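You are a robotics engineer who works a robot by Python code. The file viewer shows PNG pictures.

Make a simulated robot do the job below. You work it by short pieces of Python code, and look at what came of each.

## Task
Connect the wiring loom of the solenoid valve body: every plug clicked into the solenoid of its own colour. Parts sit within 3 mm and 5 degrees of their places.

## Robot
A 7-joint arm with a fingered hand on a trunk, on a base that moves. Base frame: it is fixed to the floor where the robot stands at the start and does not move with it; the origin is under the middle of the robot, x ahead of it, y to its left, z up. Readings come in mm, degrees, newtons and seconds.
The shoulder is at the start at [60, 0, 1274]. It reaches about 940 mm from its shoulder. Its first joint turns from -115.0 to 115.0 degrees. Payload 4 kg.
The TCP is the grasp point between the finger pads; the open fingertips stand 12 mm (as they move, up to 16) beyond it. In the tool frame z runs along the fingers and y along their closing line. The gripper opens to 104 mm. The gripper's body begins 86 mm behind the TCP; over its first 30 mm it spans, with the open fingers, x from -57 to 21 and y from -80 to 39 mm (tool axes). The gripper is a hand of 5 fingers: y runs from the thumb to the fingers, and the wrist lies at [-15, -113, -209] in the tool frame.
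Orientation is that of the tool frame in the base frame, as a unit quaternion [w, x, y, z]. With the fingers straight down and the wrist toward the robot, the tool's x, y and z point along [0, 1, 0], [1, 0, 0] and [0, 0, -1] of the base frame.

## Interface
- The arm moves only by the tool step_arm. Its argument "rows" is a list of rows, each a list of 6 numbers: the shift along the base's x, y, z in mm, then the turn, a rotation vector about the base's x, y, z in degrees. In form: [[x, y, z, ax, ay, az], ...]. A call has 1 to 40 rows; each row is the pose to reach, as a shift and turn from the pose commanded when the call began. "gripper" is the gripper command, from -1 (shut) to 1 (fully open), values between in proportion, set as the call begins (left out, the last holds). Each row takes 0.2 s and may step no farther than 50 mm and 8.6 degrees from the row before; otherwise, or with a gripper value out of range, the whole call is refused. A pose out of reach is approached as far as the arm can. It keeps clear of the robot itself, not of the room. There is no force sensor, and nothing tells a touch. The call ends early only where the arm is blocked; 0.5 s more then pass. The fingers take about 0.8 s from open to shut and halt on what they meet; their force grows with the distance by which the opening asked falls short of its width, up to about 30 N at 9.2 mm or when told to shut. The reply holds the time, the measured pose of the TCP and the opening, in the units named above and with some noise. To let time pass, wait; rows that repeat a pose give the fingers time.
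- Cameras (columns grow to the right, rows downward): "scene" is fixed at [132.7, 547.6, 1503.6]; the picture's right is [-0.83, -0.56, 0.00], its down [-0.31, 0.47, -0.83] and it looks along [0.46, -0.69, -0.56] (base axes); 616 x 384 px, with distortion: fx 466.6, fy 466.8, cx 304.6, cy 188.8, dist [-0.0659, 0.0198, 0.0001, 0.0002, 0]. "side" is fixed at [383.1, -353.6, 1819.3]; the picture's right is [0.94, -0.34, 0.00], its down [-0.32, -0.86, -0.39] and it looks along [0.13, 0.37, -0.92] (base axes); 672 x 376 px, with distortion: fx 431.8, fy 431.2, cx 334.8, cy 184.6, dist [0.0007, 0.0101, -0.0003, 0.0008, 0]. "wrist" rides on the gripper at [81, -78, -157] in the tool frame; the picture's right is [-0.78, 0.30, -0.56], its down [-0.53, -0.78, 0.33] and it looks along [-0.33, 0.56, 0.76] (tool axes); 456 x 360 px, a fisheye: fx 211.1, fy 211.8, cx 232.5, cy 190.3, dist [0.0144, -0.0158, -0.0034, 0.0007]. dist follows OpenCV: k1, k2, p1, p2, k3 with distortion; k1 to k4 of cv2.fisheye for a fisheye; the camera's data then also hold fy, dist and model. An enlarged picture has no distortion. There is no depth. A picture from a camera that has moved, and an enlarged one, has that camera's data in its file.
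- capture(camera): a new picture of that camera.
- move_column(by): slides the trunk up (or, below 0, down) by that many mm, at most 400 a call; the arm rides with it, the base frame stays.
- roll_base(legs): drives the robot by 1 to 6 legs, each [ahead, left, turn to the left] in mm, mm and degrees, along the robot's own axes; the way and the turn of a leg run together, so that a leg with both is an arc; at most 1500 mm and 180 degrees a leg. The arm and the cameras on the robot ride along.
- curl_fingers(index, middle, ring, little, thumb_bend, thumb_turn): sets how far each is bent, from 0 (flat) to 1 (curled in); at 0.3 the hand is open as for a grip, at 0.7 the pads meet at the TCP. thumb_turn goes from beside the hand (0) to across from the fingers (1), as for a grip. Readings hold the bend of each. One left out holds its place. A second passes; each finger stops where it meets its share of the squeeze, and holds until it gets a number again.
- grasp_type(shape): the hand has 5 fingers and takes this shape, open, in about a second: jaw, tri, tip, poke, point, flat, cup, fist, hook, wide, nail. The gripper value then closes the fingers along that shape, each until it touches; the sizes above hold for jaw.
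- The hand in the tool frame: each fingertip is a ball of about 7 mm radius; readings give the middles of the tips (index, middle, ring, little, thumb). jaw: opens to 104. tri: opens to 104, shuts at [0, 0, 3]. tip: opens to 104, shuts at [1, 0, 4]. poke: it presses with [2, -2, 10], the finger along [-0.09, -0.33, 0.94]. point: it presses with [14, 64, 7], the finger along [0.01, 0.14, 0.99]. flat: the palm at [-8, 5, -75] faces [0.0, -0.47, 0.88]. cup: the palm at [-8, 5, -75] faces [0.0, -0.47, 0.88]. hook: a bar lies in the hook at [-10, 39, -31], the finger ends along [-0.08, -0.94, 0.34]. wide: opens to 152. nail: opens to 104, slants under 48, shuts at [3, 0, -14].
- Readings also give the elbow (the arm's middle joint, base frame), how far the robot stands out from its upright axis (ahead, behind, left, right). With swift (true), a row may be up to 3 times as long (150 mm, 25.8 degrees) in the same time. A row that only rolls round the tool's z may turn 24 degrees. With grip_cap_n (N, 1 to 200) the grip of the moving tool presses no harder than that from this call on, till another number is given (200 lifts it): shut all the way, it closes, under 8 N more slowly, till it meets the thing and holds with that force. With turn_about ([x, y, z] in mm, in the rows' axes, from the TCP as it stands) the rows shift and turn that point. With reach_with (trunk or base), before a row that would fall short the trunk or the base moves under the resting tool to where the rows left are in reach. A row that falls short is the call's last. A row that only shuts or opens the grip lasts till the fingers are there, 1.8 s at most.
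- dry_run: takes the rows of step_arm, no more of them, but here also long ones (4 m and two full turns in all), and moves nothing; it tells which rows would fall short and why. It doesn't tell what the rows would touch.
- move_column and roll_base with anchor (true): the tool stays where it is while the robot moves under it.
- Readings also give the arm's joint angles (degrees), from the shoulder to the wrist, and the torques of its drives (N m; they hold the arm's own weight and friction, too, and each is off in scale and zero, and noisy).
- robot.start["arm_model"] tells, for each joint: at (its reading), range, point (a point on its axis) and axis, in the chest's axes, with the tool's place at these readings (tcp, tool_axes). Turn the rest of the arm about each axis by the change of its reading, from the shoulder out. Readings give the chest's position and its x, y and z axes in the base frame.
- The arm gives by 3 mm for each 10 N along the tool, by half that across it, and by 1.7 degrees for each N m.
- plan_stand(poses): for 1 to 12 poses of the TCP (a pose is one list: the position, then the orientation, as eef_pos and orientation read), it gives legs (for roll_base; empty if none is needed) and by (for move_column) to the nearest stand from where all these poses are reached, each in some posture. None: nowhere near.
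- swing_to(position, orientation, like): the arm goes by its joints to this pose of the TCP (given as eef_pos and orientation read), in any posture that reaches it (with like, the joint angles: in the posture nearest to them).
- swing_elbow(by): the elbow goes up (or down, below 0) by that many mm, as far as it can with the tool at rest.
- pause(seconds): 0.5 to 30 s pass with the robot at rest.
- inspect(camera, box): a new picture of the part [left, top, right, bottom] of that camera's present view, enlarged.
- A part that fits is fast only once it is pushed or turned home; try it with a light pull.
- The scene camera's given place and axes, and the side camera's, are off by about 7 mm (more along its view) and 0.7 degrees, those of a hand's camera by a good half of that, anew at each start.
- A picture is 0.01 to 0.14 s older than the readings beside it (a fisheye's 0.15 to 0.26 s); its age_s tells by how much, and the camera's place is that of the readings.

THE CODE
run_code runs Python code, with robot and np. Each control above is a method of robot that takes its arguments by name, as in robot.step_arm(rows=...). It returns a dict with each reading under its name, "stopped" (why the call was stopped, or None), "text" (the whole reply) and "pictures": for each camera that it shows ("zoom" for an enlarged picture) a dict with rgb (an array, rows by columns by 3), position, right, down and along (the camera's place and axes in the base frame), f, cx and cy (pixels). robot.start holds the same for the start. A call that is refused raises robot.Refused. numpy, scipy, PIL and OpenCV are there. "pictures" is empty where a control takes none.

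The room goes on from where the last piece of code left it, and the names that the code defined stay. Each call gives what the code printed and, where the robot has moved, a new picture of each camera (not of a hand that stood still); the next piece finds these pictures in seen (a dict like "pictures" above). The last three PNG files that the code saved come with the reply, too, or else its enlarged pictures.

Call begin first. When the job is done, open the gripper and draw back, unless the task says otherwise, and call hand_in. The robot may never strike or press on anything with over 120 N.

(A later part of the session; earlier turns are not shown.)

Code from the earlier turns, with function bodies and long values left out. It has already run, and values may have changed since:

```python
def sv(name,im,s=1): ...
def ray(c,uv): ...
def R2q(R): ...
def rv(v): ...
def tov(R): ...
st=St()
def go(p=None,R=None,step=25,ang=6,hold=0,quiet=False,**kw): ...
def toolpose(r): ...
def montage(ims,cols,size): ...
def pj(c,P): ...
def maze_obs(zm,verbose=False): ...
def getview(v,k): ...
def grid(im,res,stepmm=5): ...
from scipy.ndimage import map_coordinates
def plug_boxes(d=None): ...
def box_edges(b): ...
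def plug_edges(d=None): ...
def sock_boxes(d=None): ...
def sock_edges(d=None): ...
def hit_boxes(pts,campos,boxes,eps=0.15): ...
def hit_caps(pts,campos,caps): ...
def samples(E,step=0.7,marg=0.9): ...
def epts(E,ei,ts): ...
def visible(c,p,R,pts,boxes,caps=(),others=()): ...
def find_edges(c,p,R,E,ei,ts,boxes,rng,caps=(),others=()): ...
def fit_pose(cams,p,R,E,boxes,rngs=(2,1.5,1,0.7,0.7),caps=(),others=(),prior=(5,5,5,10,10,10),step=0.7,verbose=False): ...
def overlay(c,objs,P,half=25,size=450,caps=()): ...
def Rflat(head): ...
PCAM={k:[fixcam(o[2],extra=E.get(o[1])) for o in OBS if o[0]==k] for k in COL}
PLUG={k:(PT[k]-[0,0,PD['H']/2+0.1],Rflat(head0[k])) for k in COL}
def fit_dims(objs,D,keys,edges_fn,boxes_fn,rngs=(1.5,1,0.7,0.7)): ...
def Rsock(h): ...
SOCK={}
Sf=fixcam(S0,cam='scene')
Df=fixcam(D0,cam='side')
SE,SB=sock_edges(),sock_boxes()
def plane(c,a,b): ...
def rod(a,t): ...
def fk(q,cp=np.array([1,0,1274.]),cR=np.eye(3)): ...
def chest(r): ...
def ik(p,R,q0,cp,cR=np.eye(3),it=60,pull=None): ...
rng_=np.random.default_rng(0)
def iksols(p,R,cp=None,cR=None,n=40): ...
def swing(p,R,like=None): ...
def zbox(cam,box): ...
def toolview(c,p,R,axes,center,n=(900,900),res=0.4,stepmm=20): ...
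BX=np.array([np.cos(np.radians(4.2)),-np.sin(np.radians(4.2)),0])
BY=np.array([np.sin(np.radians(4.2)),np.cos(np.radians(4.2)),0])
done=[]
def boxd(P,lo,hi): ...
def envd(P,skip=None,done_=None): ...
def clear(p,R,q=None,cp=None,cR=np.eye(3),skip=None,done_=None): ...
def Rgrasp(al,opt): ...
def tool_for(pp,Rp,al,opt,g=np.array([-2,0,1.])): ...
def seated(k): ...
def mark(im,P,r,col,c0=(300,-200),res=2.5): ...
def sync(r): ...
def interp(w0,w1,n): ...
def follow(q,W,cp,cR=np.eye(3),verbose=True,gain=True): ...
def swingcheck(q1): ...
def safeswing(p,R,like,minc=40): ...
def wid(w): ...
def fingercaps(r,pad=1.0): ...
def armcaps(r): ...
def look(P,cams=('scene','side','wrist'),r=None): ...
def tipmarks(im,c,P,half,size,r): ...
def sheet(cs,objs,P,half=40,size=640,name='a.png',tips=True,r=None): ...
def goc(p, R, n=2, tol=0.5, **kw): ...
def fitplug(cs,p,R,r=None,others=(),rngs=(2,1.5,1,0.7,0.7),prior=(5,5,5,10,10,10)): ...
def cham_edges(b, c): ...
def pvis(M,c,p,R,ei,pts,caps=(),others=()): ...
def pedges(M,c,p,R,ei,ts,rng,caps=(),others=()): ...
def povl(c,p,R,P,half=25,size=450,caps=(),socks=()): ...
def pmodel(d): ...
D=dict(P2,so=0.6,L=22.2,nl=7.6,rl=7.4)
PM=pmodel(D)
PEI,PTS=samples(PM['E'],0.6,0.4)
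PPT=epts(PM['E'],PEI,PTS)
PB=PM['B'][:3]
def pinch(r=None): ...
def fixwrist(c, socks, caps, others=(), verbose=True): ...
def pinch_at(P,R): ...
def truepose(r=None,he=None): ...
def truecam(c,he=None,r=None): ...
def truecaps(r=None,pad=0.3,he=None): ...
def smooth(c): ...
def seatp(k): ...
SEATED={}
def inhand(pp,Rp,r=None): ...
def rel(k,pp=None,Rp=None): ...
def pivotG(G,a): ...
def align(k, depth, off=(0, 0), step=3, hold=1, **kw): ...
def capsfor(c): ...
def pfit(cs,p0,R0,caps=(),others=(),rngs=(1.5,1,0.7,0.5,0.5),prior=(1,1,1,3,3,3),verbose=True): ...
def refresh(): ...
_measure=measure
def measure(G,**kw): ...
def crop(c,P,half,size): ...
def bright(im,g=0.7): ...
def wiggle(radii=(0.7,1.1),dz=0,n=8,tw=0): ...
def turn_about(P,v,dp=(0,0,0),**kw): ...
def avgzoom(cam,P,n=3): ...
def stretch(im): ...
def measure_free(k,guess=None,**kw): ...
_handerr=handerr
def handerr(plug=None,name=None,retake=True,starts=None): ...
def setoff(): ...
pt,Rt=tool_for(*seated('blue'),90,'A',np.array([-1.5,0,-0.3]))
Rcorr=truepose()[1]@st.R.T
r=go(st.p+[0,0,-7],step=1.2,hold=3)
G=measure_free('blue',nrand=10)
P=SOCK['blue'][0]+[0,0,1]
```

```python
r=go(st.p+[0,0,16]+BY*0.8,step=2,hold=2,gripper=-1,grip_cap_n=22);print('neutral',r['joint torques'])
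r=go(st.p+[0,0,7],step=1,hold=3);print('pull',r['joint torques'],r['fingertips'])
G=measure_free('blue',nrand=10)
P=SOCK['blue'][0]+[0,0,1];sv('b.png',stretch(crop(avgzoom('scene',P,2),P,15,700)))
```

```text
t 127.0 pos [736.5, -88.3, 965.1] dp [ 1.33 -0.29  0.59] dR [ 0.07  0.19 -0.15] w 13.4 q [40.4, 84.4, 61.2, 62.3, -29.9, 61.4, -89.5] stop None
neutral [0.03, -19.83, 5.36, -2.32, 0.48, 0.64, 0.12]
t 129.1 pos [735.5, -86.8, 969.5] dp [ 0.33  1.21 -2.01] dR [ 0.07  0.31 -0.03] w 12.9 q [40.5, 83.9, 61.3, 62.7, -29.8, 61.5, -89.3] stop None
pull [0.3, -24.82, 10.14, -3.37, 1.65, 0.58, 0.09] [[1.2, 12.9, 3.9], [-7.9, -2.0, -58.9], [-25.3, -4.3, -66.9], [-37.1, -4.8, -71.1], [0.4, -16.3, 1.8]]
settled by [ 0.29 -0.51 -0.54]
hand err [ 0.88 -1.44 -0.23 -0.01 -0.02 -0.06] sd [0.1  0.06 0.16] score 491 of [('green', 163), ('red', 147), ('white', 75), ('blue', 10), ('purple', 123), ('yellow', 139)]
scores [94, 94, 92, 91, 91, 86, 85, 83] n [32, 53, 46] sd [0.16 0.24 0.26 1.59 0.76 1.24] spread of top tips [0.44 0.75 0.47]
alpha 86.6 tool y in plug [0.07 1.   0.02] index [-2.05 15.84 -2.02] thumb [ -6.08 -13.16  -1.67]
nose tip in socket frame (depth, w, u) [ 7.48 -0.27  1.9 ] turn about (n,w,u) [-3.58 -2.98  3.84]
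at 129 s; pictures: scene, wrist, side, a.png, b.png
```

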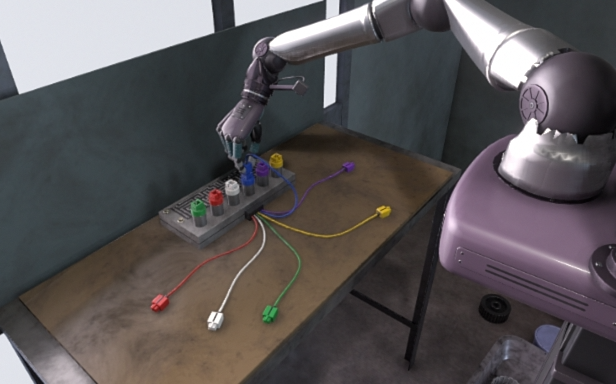

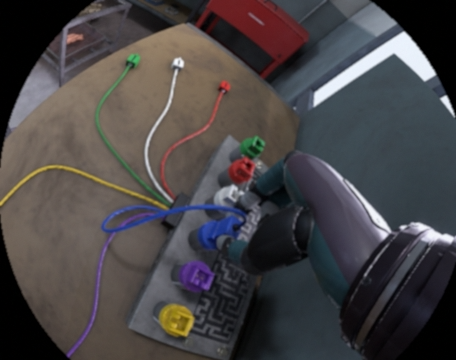

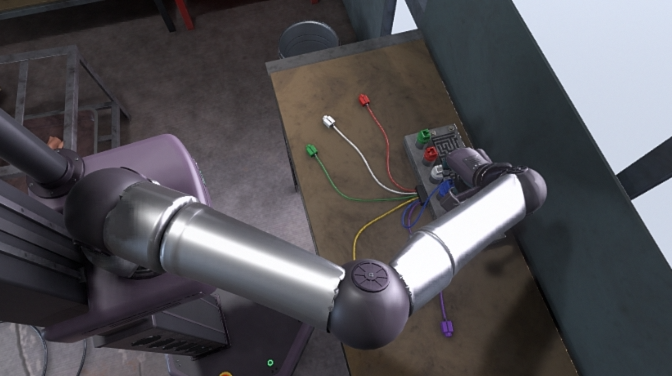

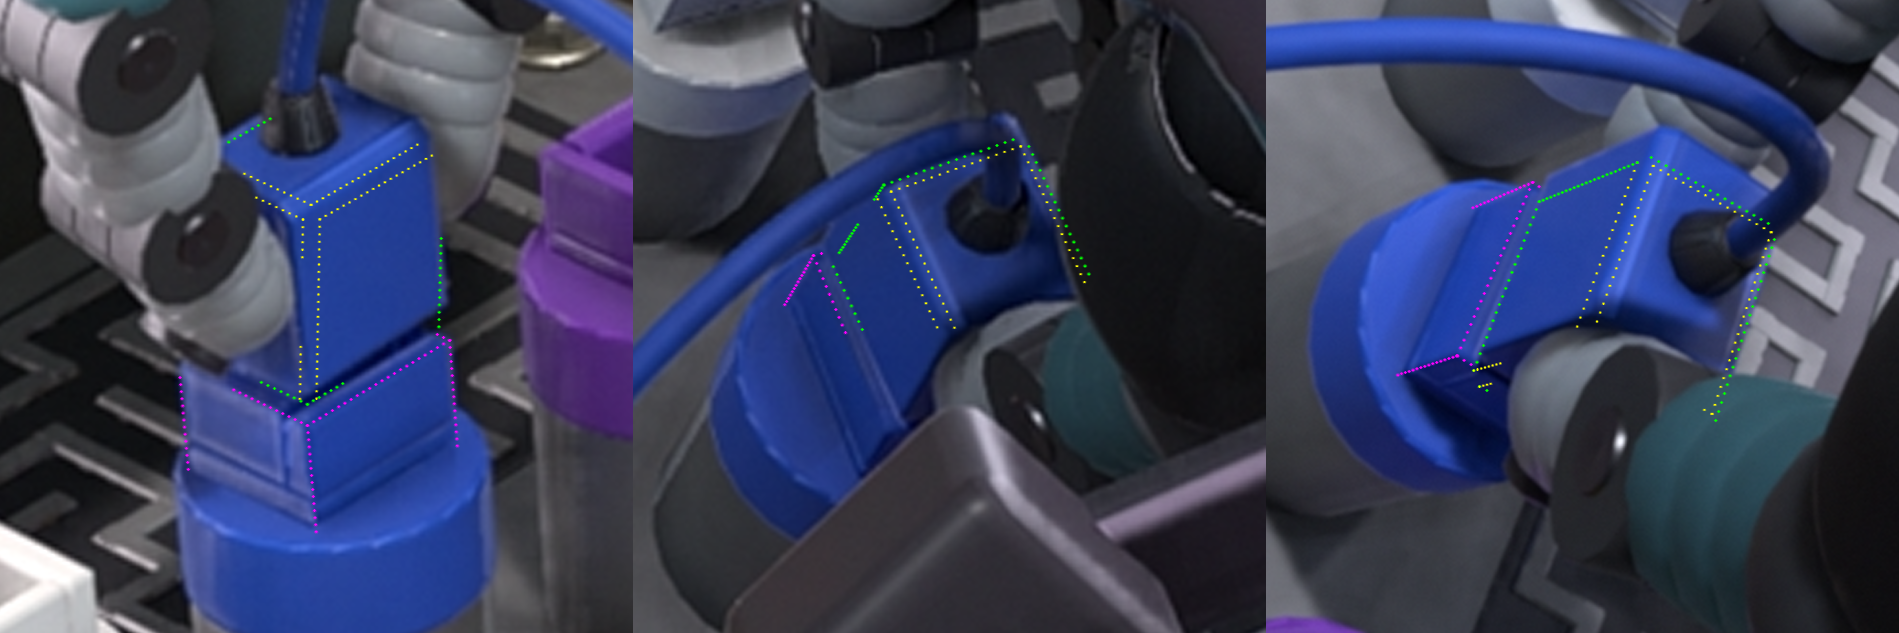

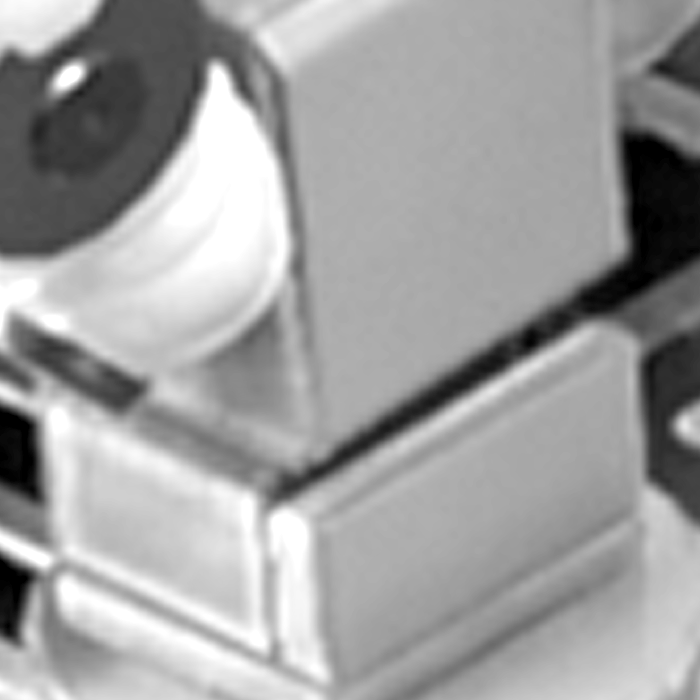

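```python
def release(w=28):
    for cap in (12,6,3,1): go(gripper=-1,grip_cap_n=cap,hold=2,quiet=True)
    print('soft',st.last['fingertips'][0],st.last['fingertips'][4],st.last['grip_width'])
    r=go(gripper=wid(w),hold=4,quiet=True);print('open',r['fingertips'][0],r['fingertips'][4],r['grip_width'])
r=go(st.p+[0,0,-7]-BY*1.0,step=1.5,hold=1)
r=go(st.p+[0,0,-12]-BY*0.8,step=1.5,hold=3);print(r['joint torques'])
r=go(st.p+[0,0,10]+BY*0.8,step=2,hold=2);print(r['joint torques'])
release()
G=measure_free('blue',guess=seated('blue'),nrand=14)
P=SOCK['blue'][0]+[0,0,1];sv('b.png',stretch(crop(avgzoom('scene',P,2),P,15,700)))
```

```text
t 130.6 pos [735.8, -87.4, 967.9] dp [0.7  1.61 3.39] dR [ 0.18  0.19 -0.03] w 12.7 q [40.3, 84.3, 61.2, 62.0, -29.7, 61.7, -89.7] stop None
t 133.0 pos [734.9, -86.4, 964.0] dp [-0.14  3.4  11.49] dR [ 0.41 -0.04 -0.15] w 13.4 q [40.0, 84.9, 61.1, 61.4, -29.6, 61.5, -90.2] stop None
[0.81, -11.42, -0.19, -2.54, -1.6, -0.73, -0.29]
t 134.7 pos [736.0, -86.6, 964.4] dp [0.9  2.41 1.89] dR [ 0.19  0.31 -0.03] w 13.4 q [40.1, 84.5, 61.0, 61.8, -29.5, 61.7, -90.0] stop None
[1.41, -19.17, 5.1, -3.38, -0.12, -0.24, -0.12]
soft [0.4, 14.2, 4.9] [0.4, -16.5, 3.3] 13.2
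open [0.0, 22.5, 4.1] [-0.1, -22.1, 3.3] 27.7
settled by [-2.55 -0.77 -0.13]
hand err [ 2.54 -0.94 -0.4  -0.03 -0.02 -0.06] sd [0.11 0.06 0.19] score 411 of [('green', 162), ('red', 128), ('blue', 11), ('purple', 117), ('yellow', 139)]
scores [182, 180, 179, 179, 179, 178, 175, 173] n [90, 77, 99] sd [0.11 0.1  0.16 0.77 0.69 0.83] spread of top tips [0.08 0.15 0.05]
alpha 90.0 tool y in plug [-0.04  1.    0.01] index [ 2.52 22.75  0.21] thumb [  3.68 -21.84   0.01]
nose tip in socket frame (depth, w, u) [ 7.29 -1.33 -0.58] turn about (n,w,u) [-2.75  0.13 -2.65]
at 141 s; pictures: scene, wrist, side, a.png, b.png
```

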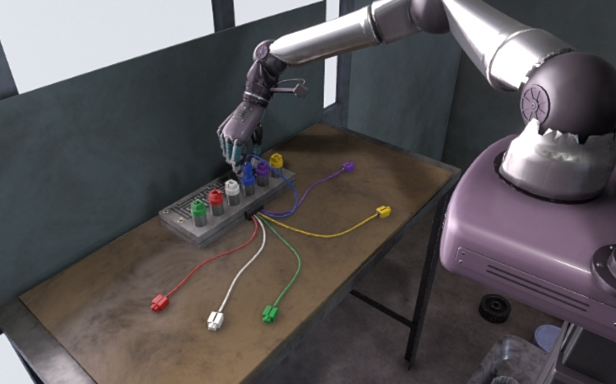

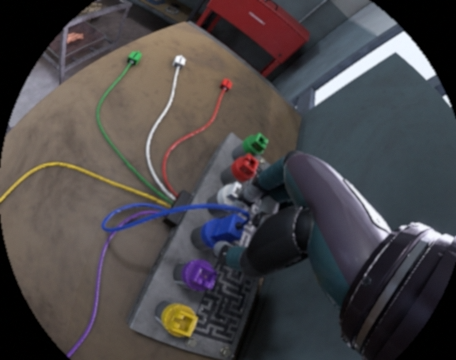

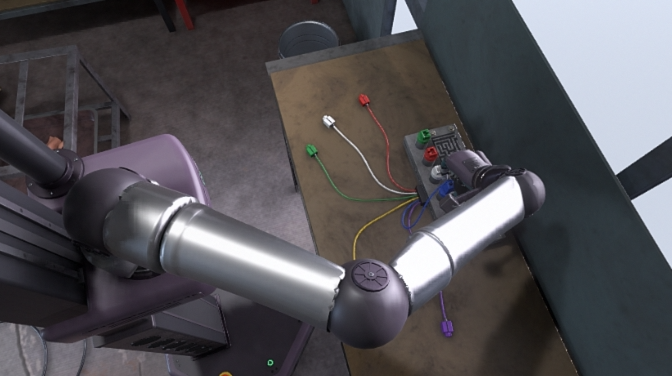

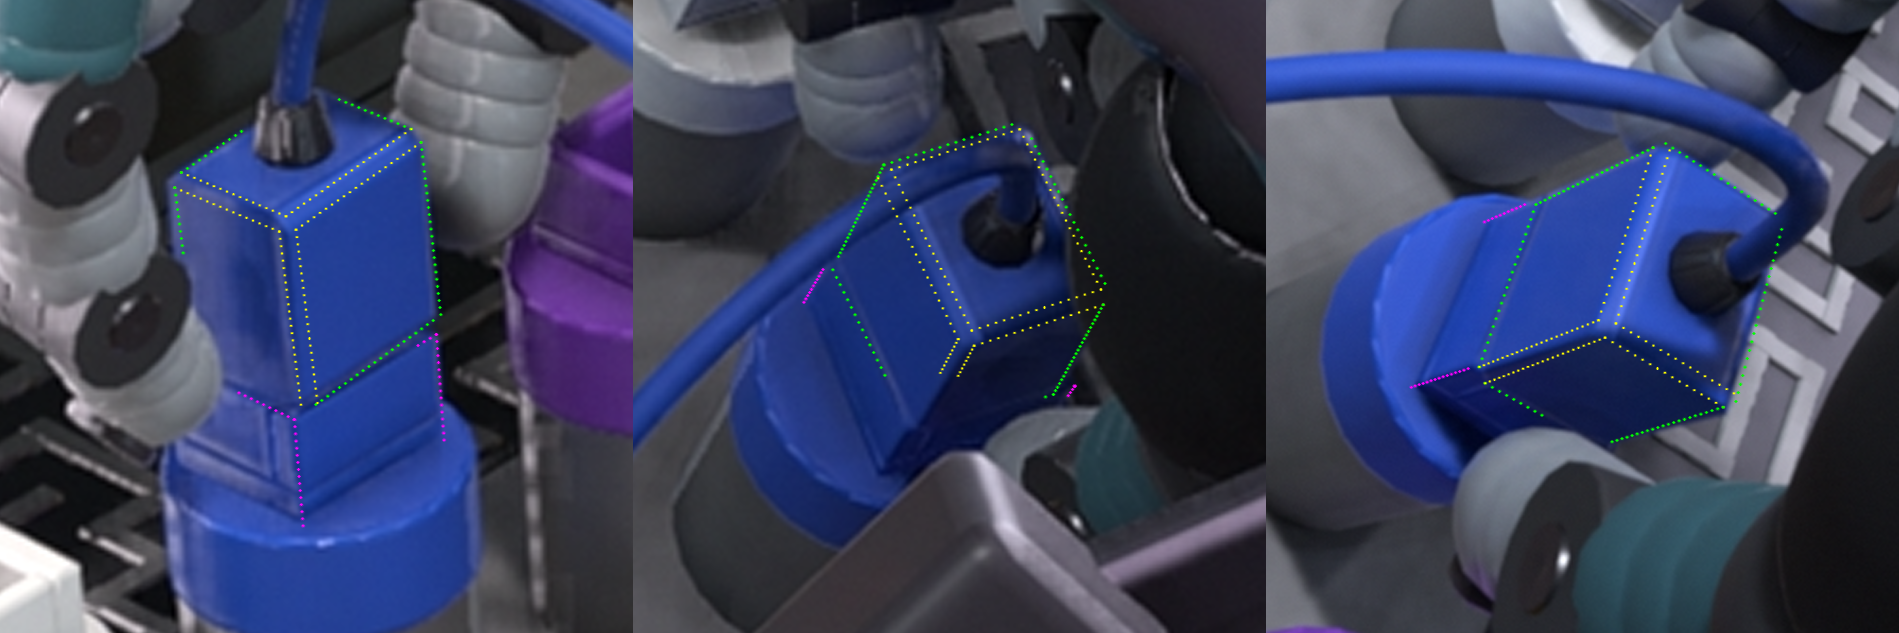

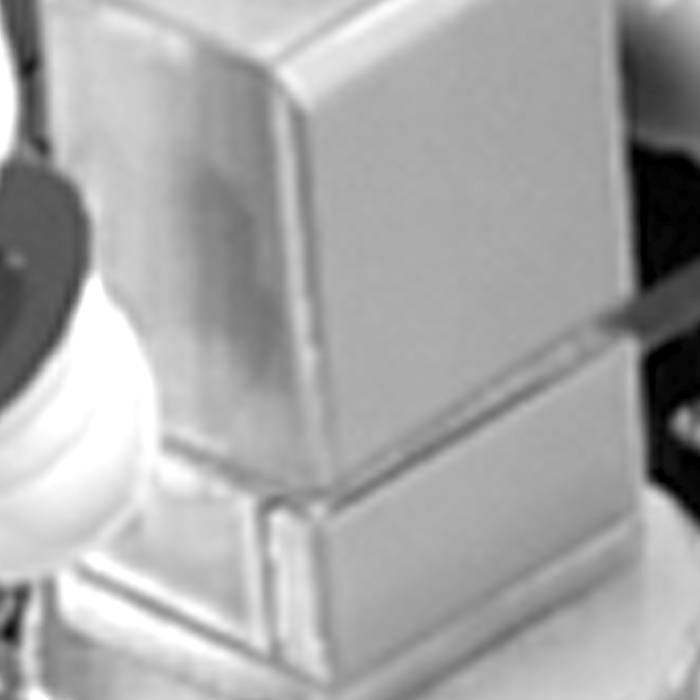

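```python
r=go(st.p+[0,0,30]+BX*8,step=6)
r=go(st.p+[0,0,25]+BX*5-BY*10,step=10,hold=2)
def survey(k,guess=None,cams=('scene','side','wrist'),name='a.png',nrand=14,he=True):
    refresh();pp,Rp=guess or seated(k);cs=[]
    for cam in cams:
        if cam=='wrist':
            cs+=look(pp,('wrist',))
        elif not hit_caps(np.array([pp]),(Sf if cam=='scene' else Df)['position'],armcaps(st.last))[0]: cs.append(avgzoom(cam,pp,2))
    st.cs=[smooth(c) for c in cs]
    if 'wrist' in cams and he: handerr((pp,Rp))
    p,R=truepose()
    return _measure((R.T@(pp-p),R.T@Rp),socks=(k,),scan=(0,),retake=False,he=False,nrand=nrand,name=name,half=22)
G=survey('blue')
```

```text
t 142.5 pos [743.5, -88.2, 991.8] dp [ 0.42  1.39 -0.71] dR [ 0.07  0.19 -0.03] w 27.7 q [40.0, 82.9, 63.0, 60.9, -30.1, 64.2, -88.3] stop None
t 143.7 pos [746.6, -100.4, 1016.6] dp [-0.73 -0.47 -0.91] dR [ 0.07  0.19 -0.03] w 27.7 q [40.5, 80.9, 63.8, 59.7, -29.1, 67.1, -88.3] stop None
settled by [0.23 0.45 1.11]
hand err [ 1.06 -0.9  -1.66 -0.02 -0.05 -0.03] sd [0.19 0.1  0.21] score 540 of [('green', 163), ('red', 158), ('white', 147), ('blue', 13), ('purple', 123), ('yellow', 128)]
scores [206, 206, 205, 205, 204, 204, 203, 203] n [106, 101, 100] sd [0.1  0.1  0.16 0.81 0.61 0.71] spread of top tips [0.08 0.15 0.1 ]
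alpha 90.5 tool y in plug [-0.01  1.    0.01] index [-50.29  11.74  11.17] thumb [-50.75 -32.87  10.69]
nose tip in socket frame (depth, w, u) [ 7.51 -0.74 -0.75] turn about (n,w,u) [-3.14  0.76 -0.6 ]
at 144 s; pictures: scene, wrist, side, a.png
```

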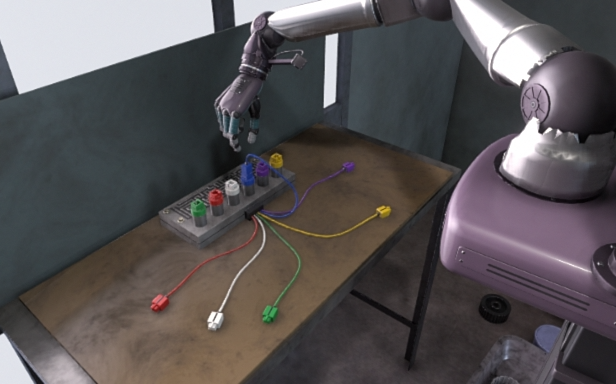

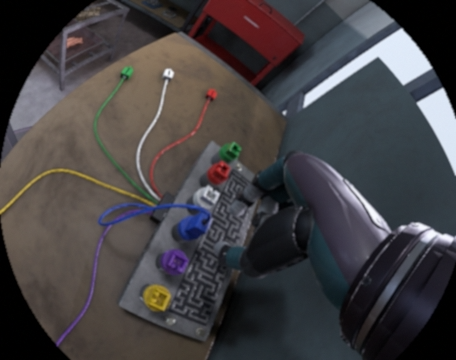

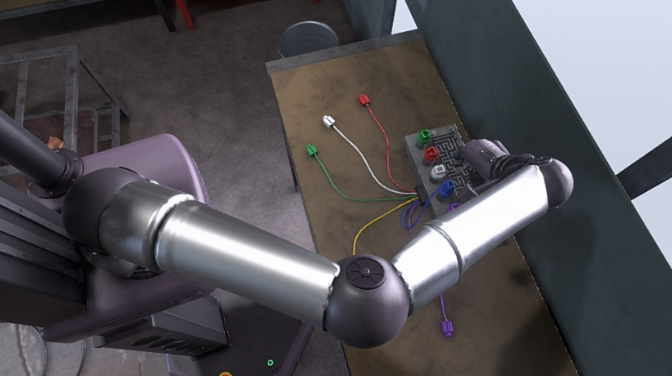

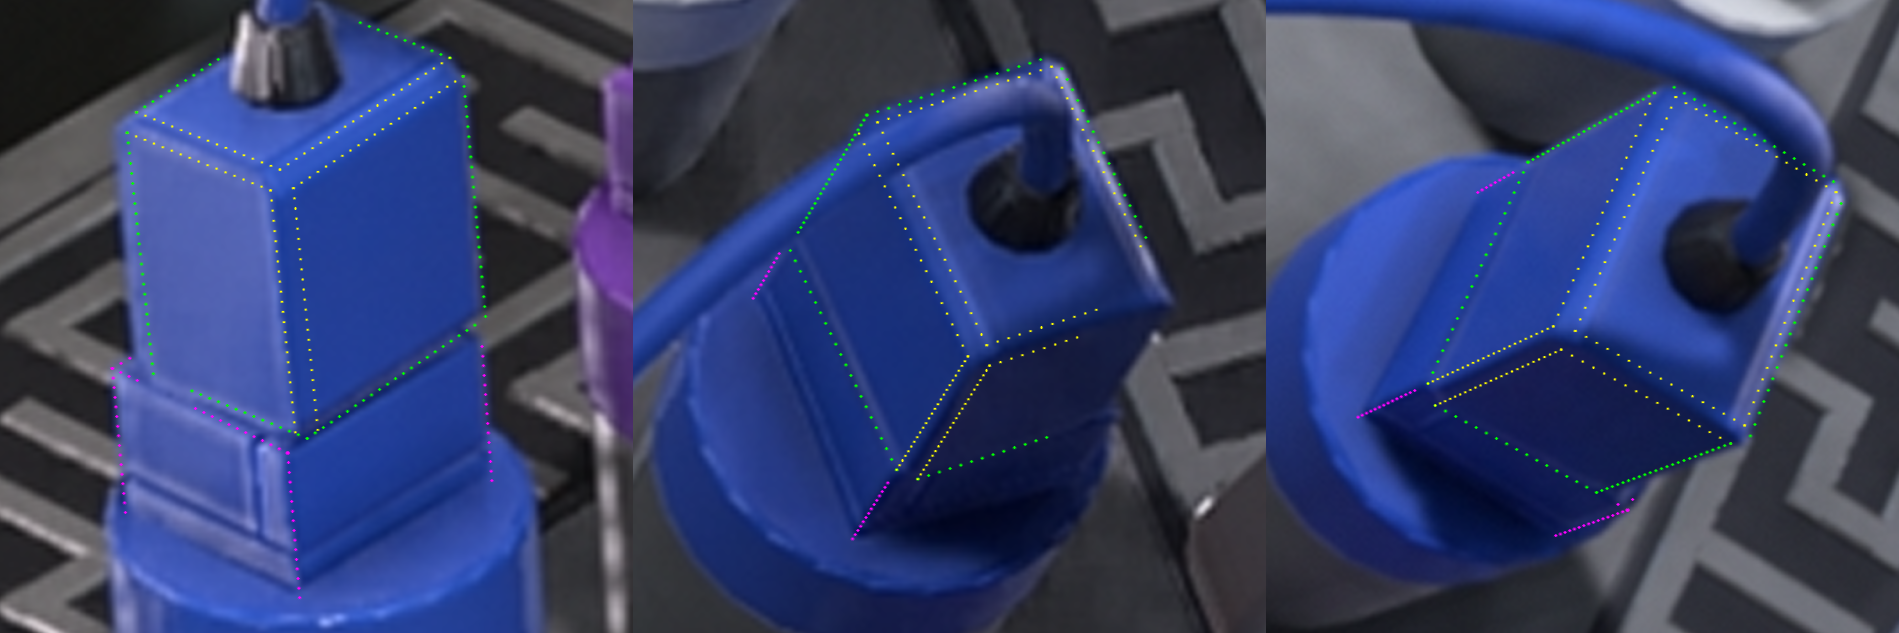

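```python
cs=[truecam(c) for c in st.cs];oth=[(*SOCK['blue'],SB)];D_old=dict(D)
def setmodel(d):
    global PM,PEI,PTS,PPT,PB
    PM=pmodel(d);PEI,PTS=samples(PM['E'],0.6,0.4);PPT=epts(PM['E'],PEI,PTS);PB=PM['B'][:3]
def multi(cs,pp,Rp,oth,n=10):
    res=[pfit(cs,pp,Rp,(),oth,(1,0.7,0.5),(1.5,1.5,1.5,4,4,4))]
    for i in range(n):
        b=max(res,key=lambda o:o[2]);res.append(pfit(cs,b[0]+rng_.normal(size=3)*0.4,rv(rng_.normal(size=3)*1.5)@b[1],(),oth,(0.8,0.6,0.5),(1.5,1.5,1.5,4,4,4)))
    return max(res,key=lambda o:o[2])
for L_,W_,H_,c_ in [(21.87,19.76,15.31,1.1),(22,20,16,1.0),(22,20,16,1.3),(22,20,16,0.7),(22.4,20.4,16.2,1.2)]:
    setmodel(dict(D_old,L=L_,W=W_,H=H_,c=c_));o=multi(cs,*seated('blue'),oth,8);print(L_,W_,H_,c_,round(o[2]),o[4],end=' ');rel('blue',o[0],o[1])
setmodel(dict(D_old,L=22,W=20,H=16,c=1.0));o=multi(cs,*seated('blue'),oth,8)
sv('a.png',montage([povl(c,o[0],o[1],o[0]+[0,0,-3],20,630,capsfor(c),('blue',)) for c in cs],3,630))
```

```text
21.87 19.76 15.31 1.1 206 [103, 101, 105] nose tip in socket frame (depth, w, u) [ 7.35 -1.07 -0.55] turn about (n,w,u) [-3.52  0.3  -1.57]
22 20 16 1.0 216 [114, 92, 104] nose tip in socket frame (depth, w, u) [ 8.18 -0.51  0.88] turn about (n,w,u) [-1.29 -3.24 -1.49]
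22 20 16 1.3 199 [110, 87, 97] nose tip in socket frame (depth, w, u) [ 8.28 -0.63  0.91] turn about (n,w,u) [ 0.2  -3.26 -2.16]
22 20 16 0.7 205 [97, 105, 115] nose tip in socket frame (depth, w, u) [8.57 0.04 0.49] turn about (n,w,u) [-0.88 -2.11  0.36]
22.4 20.4 16.2 1.2 199 [98, 96, 93] nose tip in socket frame (depth, w, u) [7.72 0.14 0.92] turn about (n,w,u) [-2.59 -4.03  1.63]
at 144 s; pictures: a.png
```

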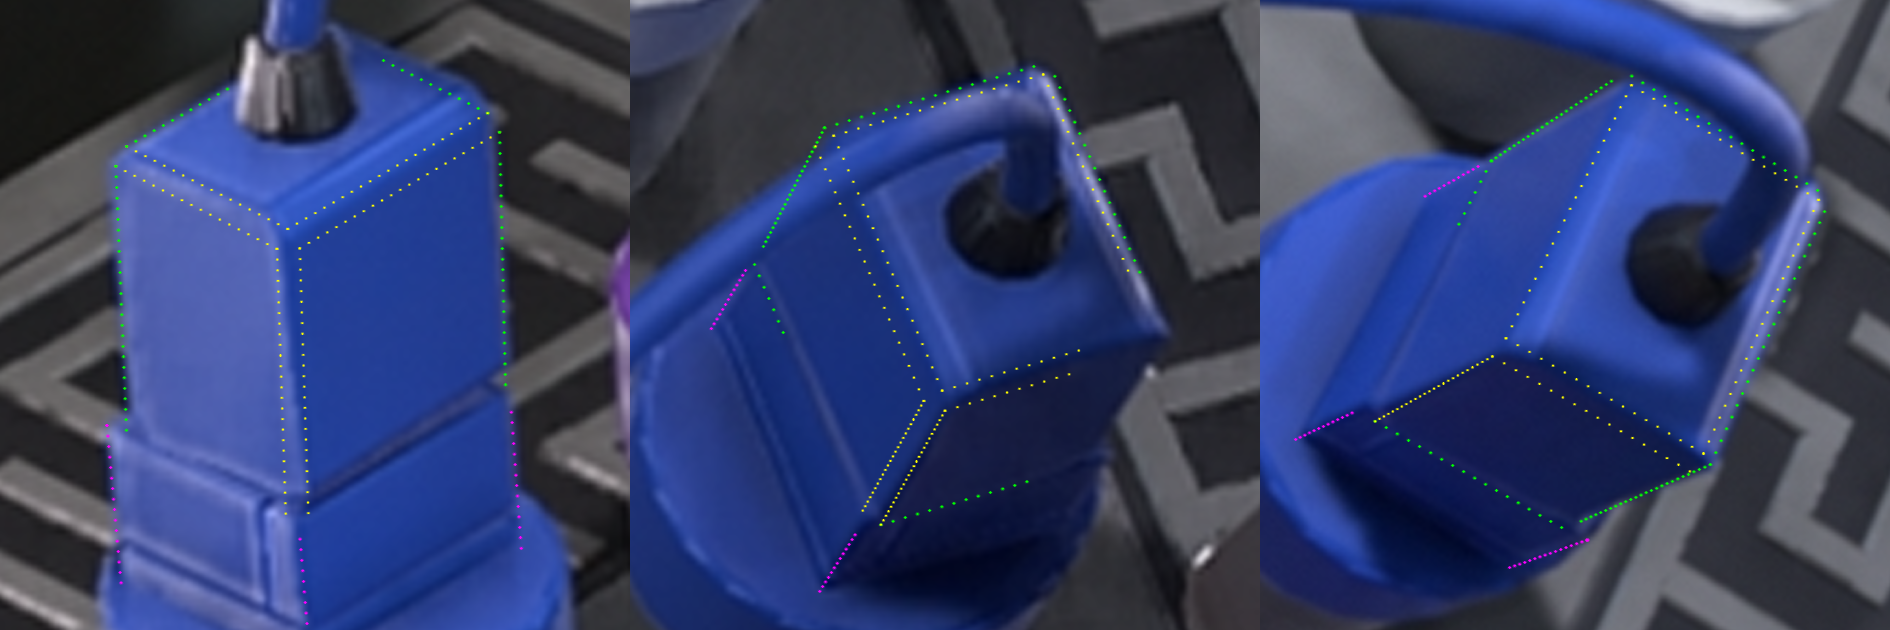

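```python
setmodel(dict(D_old,L=21.95,W=19.9,H=15.7,c=1.05))
def edge_dirs(c,p,R,caps=(),skip_front=True,band=1.5):
    smooth(c);h=np.array([11,10,7.9]);cl=(c['position']-p)@R;out=[];sc=c['f']/((p-c['position'])@c['along'])
    Es=[]
    for ax in range(3):
        o=[i for i in range(3) if i!=ax]
        for s0 in (-1,1):
            for s1 in (-1,1):
                m=np.zeros(3);m[o[0]]=s0*(h[o[0]]-.5);m[o[1]]=s1*(h[o[1]]-.5)
                v0=s0*(cl[o[0]]-m[o[0]])>0;v1=s1*(cl[o[1]]-m[o[1]])>0
                if not(v0 or v1) or (skip_front and m[0]>5): continue
                Es.append((ax,m,h[ax]-2.0,v0!=v1))
    if cl[2]>0.25*np.linalg.norm(cl): Es.append((0,np.array([0.6,0,8.]),8,False))
    for ax,m,hl,sil in Es:
        e=np.eye(3)[ax];t=np.arange(-hl,hl+.01,0.25);pts=m+t[:,None]*e
        ok=visible(c,p,R,pts,[np.array([[-17,-3.5,-3.5],[-11,3.5,3.5]])],[(a,b,r+1.5) for a,b,r in caps])
        if ok.sum()<24: continue
        uv=pj(c,p+pts[ok]@R.T);d=uv[-1]-uv[0];ln=np.linalg.norm(d)
        if ln<4.5*sc: continue
        d/=ln;nv=np.array([-d[1],d[0]]);mid=uv.mean(0);tt=(uv-mid)@d
        if (pj(c,p)[0]-mid)@nv>0: nv=-nv
        s=np.arange(-band*sc,(0.8 if sil else band)*sc,0.25);win=np.minimum(1,np.minimum(s-s[0],s[-1]-s)/(0.4*sc))
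        ths=np.radians(np.arange(-7,7.01,0.25));En=[]
        for th in ths:
            X=mid+tt[:,None,None]*d+(s[None,:,None]+np.tan(th)*tt[:,None,None])*nv
            pr=np.stack([map_coordinates(c['sm'][...,k],[X[...,1],X[...,0]],order=1,mode='nearest').mean(0) for k in range(3)],-1)
            En.append((np.sum(np.gradient(np.gradient(pr,axis=0),axis=0)**2,1)*win).sum()*sc+(np.sum(np.gradient(pr,axis=0)**2,1)*win).sum()*0.1)
        En=np.array(En);j=En.argmax()
        if j<2 or j>len(ths)-3: continue
        q=np.polyfit(ths[j-2:j+3],En[j-2:j+3],2);th=-q[1]/2/q[0] if q[0]<0 else ths[j]
        dd=d+np.tan(th)*nv;dd/=np.linalg.norm(dd)
        _,r1=ray(c,mid-dd*10);_,r2=ray(c,mid+dd*10);n=np.cross(r1,r2);n/=np.linalg.norm(n)
        out.append(dict(ax=ax,n=n,w=min(1,np.sqrt(En[j])/3)*(1-np.median(En)/En[j])*min(1,tt.std()/sc/4.5)/max(0.3,ln/sc/(t[ok][-1]-t[ok][0])),cam=c['cam'],m=m))
    return out
def orient(cs,p,R0,verbose=False,usecaps=True,**kw):
    R=R0
    for it in range(2):
        O=[o for c in cs for o in edge_dirs(c,p,R,capsfor(c) if usecaps else (),**kw)]
        w=np.array([o['w'] for o in O]);f=lambda x:np.degrees(np.array([o['n']@(rv(x)@R)[:,o['ax']] for o in O]))
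        x=np.zeros(3)
        for sc_ in (3,2,1,0.7,0.7,0.7):
            r=f(x);J=np.array([(f(x+np.eye(3)[i]*1e-3)-r)/1e-3 for i in range(3)]).T;ww=w**2/(1+(r/sc_)**2)/0.3**2
            H=J.T@(J*ww[:,None])+np.eye(3)/25;x=x-np.linalg.solve(H,J.T@(ww*r)+x/25)
        r=f(x);R=rv(x)@R
    if verbose:
        for o,rr in zip(O,r): print(o['cam'],'nwu'[o['ax']],o['m'].round(),'w %.2f r %.2f'%(o['w'],rr))
    return R,np.sqrt(np.diag(R.T@np.linalg.inv(H)@R)),np.sqrt((w**2*np.minimum(r**2,4)).sum()/(w**2).sum())
for k in ['red','blue','yellow']:
    R,sd,rms=orient(PCAM[k][:3],PLUG[k][0],rv([2,-2,2])@PLUG[k][1],usecaps=False);print(k,tov(PLUG[k][1].T@R),sd,rms)
pb=SOCK['blue'][0]+[0,0,11.2]
for R0 in (SOCK['blue'][1],o[1]):
    R,sd,rms=orient(cs,pb,R0,verbose=R0 is o[1]);print('blue seated',tov(SOCK['blue'][1].T@R),sd,rms)
```

```text
red [0.69 0.05 0.34] [1.46 0.89 0.58] 0.12304886241024379
blue [-1.15 -0.01  0.19] [2.15 0.81 0.36] 0.38958525184434434
yellow [-0.32  0.29  0.52] [1.22 0.63 0.29] 0.42303558115214523
blue seated [-1.78  0.16 -0.32] [0.46 0.52 0.54] 0.5181812134494719
scene n [  0. -10.  -7.] w 0.46 r -0.43
scene n [ 0. 10. -7.] w 0.50 r 0.87
scene n [ 0. 10.  7.] w 0.37 r -0.78
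scene w [-10.   0.  -7.] w 0.46 r 0.15
scene w [-10.   0.   7.] w 0.07 r -0.34
scene u [-10. -10.   0.] w 0.06 r 0.02
scene u [-10.  10.   0.] w 0.20 r 0.38
side n [  0. -10.  -7.] w 0.19 r 0.24
side w [-10.   0.  -7.] w 0.36 r 0.21
side w [-10.   0.   7.] w 0.30 r 0.03
side u [-10.  10.   0.] w 0.06 r 0.56
wrist n [  0. -10.  -7.] w 0.22 r -0.13
wrist n [  0. -10.   7.] w 0.27 r -0.12
wrist n [ 0. 10. -7.] w 0.34 r 0.01
wrist w [-10.   0.  -7.] w 0.38 r -0.29
wrist w [-10.   0.   7.] w 0.50 r -0.06
wrist u [-10. -10.   0.] w 0.11 r -2.04
wrist u [-10.  10.   0.] w 0.14 r -4.13
blue seated [-1.76  0.18 -0.35] [0.46 0.52 0.54] 0.5093527659252162
at 144 s; pictures: none, as the robot has not moved
```

```python
def best_fit(cs,pp,Rp,others,c0=None,scan=(0,),nrand=6,prior=(1.5,1.5,1.5,4,4,4),skip_front=True):
    c0=pp if c0 is None else c0;res=[]
    for a in scan:
        Q=rv(Rp[:,1]*a);res.append(pfit(cs,c0+Q@(pp-c0),Q@Rp,(),others,(2,1.2,0.8,0.5),prior))
    for i in range(nrand):
        b=max(res,key=lambda o:o[2]);res.append(pfit(cs,b[0]+rng_.normal(size=3)*0.7,rv(rng_.normal(size=3)*2)@b[1],(),others,(1,0.7,0.5),prior))
    b=max(res,key=lambda o:o[2]);R,sd,rms=orient(cs,b[0],b[1],skip_front=skip_front)
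    pr=(1.5,1.5,1.5,*np.full(3,np.clip(sd.mean()*0.4,0.15,2)))
    res2=[pfit(cs,b[0]+(rng_.normal(size=3)*0.5 if i else 0),R,(),others,(1,0.7,0.5),pr) for i in range(5)];b2=max(res2,key=lambda o:o[2])
    print('edge score %.0f -> %.0f'%(b[2],b2[2]),b2[4],'dir-fit change',tov(b[1].T@R),'sd',sd,'rms %.2f'%rms)
    return b2[0],(R if sd.max()<1.2 else b2[1])
def measure(G,socks=(),half=30,cams=('scene','side','wrist'),scan=(-3,0,3),name='a.png',retake=True,he=True,nrand=6,skip_front=None):
    if retake: refresh()
    r=st.last;p,R=truepose(r);pp,Rp=p+R@G[0],R@G[1]
    if retake: st.cs=[smooth(c) for c in look(pp+Rp@[8,0,0],cams)]
    if he:
        handerr((pp,Rp),retake=retake);p,R=truepose(r);pp,Rp=p+R@G[0],R@G[1]
    cs=[truecam(c) for c in st.cs if c['cam'] in cams];others=[(*SOCK[k],SB) for k in socks if k not in done]+[(*SEATED[k],PB[:1]) for k in done if k not in socks[:1]]
    if skip_front is None: skip_front=bool(socks) and np.linalg.norm(pp-seated(socks[0])[0])<6
    pp,Rp=best_fit(cs,pp,Rp,others,p+R@pinch(r),scan,nrand,skip_front=skip_front)
    G=inhand(pp,Rp);st.plug=(pp,Rp);n=1900//max(2,len(cs))
    sv(name,montage([povl(c,pp,Rp,pp+Rp@[8,0,0],half,n,capsfor(c),socks) for c in cs],len(cs),n))
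    if socks: rel(socks[0])
    return G
def measure_free(k,guess=None,name='a.png',cams=('scene','side','wrist'),he=True,retake=True,half=25):
    pp,Rp=guess or seated(k)
    if retake:
        refresh();st.cs=[smooth(c) for c in look(pp+Rp@[4,0,0],cams)]
        if he and 'wrist' in cams: handerr((pp,Rp))
    cs=[truecam(c) for c in st.cs]
    pp,Rp=best_fit(cs,pp,Rp,[(*SOCK[k],SB)]+[(*SEATED[j],PB[:1]) for j in done if j!=k]);G=inhand(pp,Rp);st.plug=(pp,Rp);n=1900//max(2,len(cs));rel(k)
    if name: sv(name,montage([povl(c,pp,Rp,pp+Rp@[4,0,0],half,n,capsfor(c),(k,)) for c in cs],len(cs),n))
    return G
G=measure_free('blue',retake=False);SEATED['blue']=st.plug;done.append('blue')
cp,cR=chest(st.last);print(cp)
k='red'
pk=tool_for(*PLUG[k],40,'B',np.array([-3,0,1.6]));Rv1=tool_for(*PLUG[k],0,'B')[1];ins=tool_for(*seated(k),90,'B');S=SOCK[k][0]
Rl=tool_for(*seated(k),65,'B')[1]
W=[ins,(S+BX*30+[0,0,18],ins[1]),(S+BX*30+[0,0,18],Rl),(S+BX*10+[0,0,55],Rl),(np.array([690,100,1000.]),rv([0,0,40])@Rv1),(np.array([665,170,950.]),Rv1),(pk[0]+[0,-10,50],pk[1]),pk]
q=follow([35,80,40,60,-10,60,-95],W,cp,cR)
```

```text
edge score 206 -> 195 [112, 105, 105] dir-fit change [-0.84  2.5   1.62] sd [0.47 0.51 0.55] rms 0.59
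alpha 89.7 tool y in plug [-0.    1.   -0.01] index [-50.16  12.27  11.43] thumb [-50.94 -32.32  11.92]
nose tip in socket frame (depth, w, u) [ 7.62 -0.52 -0.38] turn about (n,w,u) [-1.91  0.03 -0.17]
[ 111.8  -69.6 1275.6]
[774.   2. 969.] [ 22.  78.  41.  56.  -4.  55. -94.] clear (21.5, 'green', 5) margin 54 maxstep 10
[774.   2. 969.] [  32.   72.   44.   81.    1.   21. -115.] clear (24.1, 'green', 5) margin 54 maxstep 10
[ 754.    3. 1006.] [  33.   65.   45.   87.    5.   20. -116.] clear (33.2, 'green', 5) margin 54 maxstep 10
[ 690.  100. 1000.] [ 11.  54.  27.  97.  37.   7. -82.] clear (55.8, 'green', 5) margin 54 maxstep 10
[665. 170. 950.] [-10.  58.  23. 100.  60. -29. -57.] clear (74.6, 'green', 15) margin 51 maxstep 10
[674. 215. 924.] [ 23.  87.  52.  95.   5. -19. -27.] clear (57.1, 'table', 15) margin 51 maxstep 10
[674. 225. 874.] [ 21.  95.  51.  89.  -2. -19. -24.] clear (7.1, 'table', 15) margin 51 maxstep 10
at 144 s; pictures: a.png
```

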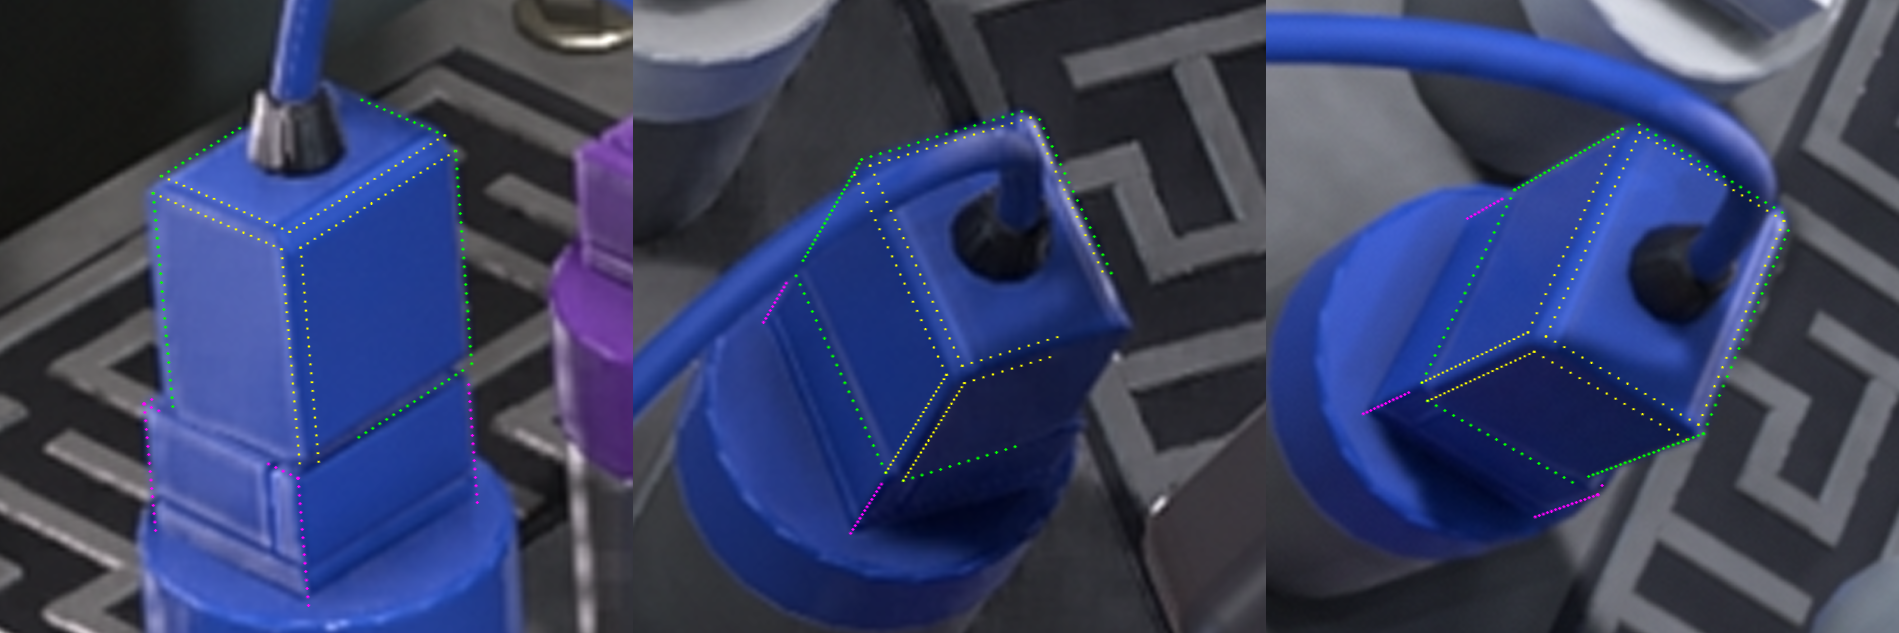

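```python
def dry(W,step=25,ang=6):
    rows=[];p0,R0=st.p,st.R;prev=(st.p,st.R)
    for w in W:
        for p,R in interp(prev,w,int(max(np.linalg.norm(w[0]-prev[0])/60,np.linalg.norm(tov(w[1]@prev[1].T))/15))+1): rows.append([float(x) for x in np.r_[p-p0,tov(R@R0.T)]])
        prev=w
    print(robot.dry_run(rows=rows)['text'])
def path(W,**kw):
    for w in W:
        r=go(np.array(w[0],float),w[1],**kw)
        if r['stopped'] or np.linalg.norm(np.array(r['eef_pos'])-st.p)>6: raise RuntimeError('path stopped')
    return r
W=[(np.array([740,-95,1070.]),st.R),(np.array([680,60,1080.]),rv([0,0,40])@Rv1),(np.array([660,200,1030.]),Rv1),(pk[0]+[0,0,70],pk[1])]
dry(W)
path(W,gripper=wid(33))
r=goc(pk[0]+[0,0,22],pk[1],n=1,step=12,hold=3)
def pickview(k,name='a.png'):
    refresh();pp,Rp=PLUG[k];st.cs=[smooth(c) for c in look(pp+[0,0,8])];r=st.last
    ims=[]
    for c in st.cs:
        cc=truecam(c);im=povl(cc,pp,Rp,pp+[0,0,8],36,630,capsfor(cc));rr=dict(r);p,R=truepose();rr['eef_pos']=p;rr['orientation']=R2q(R)
        ims.append(tipmarks(im,cc,pp+[0,0,8],36,630,rr))
    sv(name,montage(ims,len(ims),630));inhand(pp,Rp)
st.off=np.zeros(3);st.he=np.zeros(6);pickview('red')
```

```text
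every row is in reach
fingertips at the last pose, as now bent (base frame): [[696.0, 230.0, 941.0], [675.0, 188.0, 975.0], [674.0, 169.0, 971.0], [675.0, 156.0, 968.0], [652.0, 224.0, 942.0]]
t 144.8 pos [740.0, -93.9, 1070.5] dp [0.  1.1 0.5] dR [-0.04  0.2  -0.03] w 31.2 q [41.9, 75.1, 65.4, 63.0, -26.8, 69.0, -85.3] stop None
t 147.4 pos [680.2, 61.7, 1080.5] dp [0.2 1.7 0.5] dR [0.02 0.36 0.11] w 31.3 q [30.0, 48.1, 47.5, 100.8, -22.2, 16.4, -29.3] stop None
t 149.5 pos [662.0, 200.3, 1030.4] dp [2.  0.3 0.4] dR [ 0.08  0.09 -0.11] w 31.3 q [-51.8, 47.7, -26.2, 100.0, 12.2, 2.7, 20.0] stop None
t 151.5 pos [673.8, 225.4, 944.6] dp [-0.1   0.65  0.64] dR [-0.3  -0.07  0.16] w 31.3 q [8.1, 71.9, 33.3, 96.2, -24.2, -21.6, 24.9] stop None
t 153.5 pos [674.6 224.5 895.9] err [ 0.7  -0.25 -0.06] [ 0.01  0.24 -0.16] w 31.3 q [7.9, 79.4, 32.5, 92.1, -26.8, -23.9, 24.0] None
settled by [-1.76 -1.07  1.18]
side hidden by arm
alpha 40.1 tool y in plug [-0. -1. -0.] index [ -4.33 -22.68  24.57] thumb [-4.78 23.82 25.16]
at 153 s; pictures: scene, wrist, side, a.png
```

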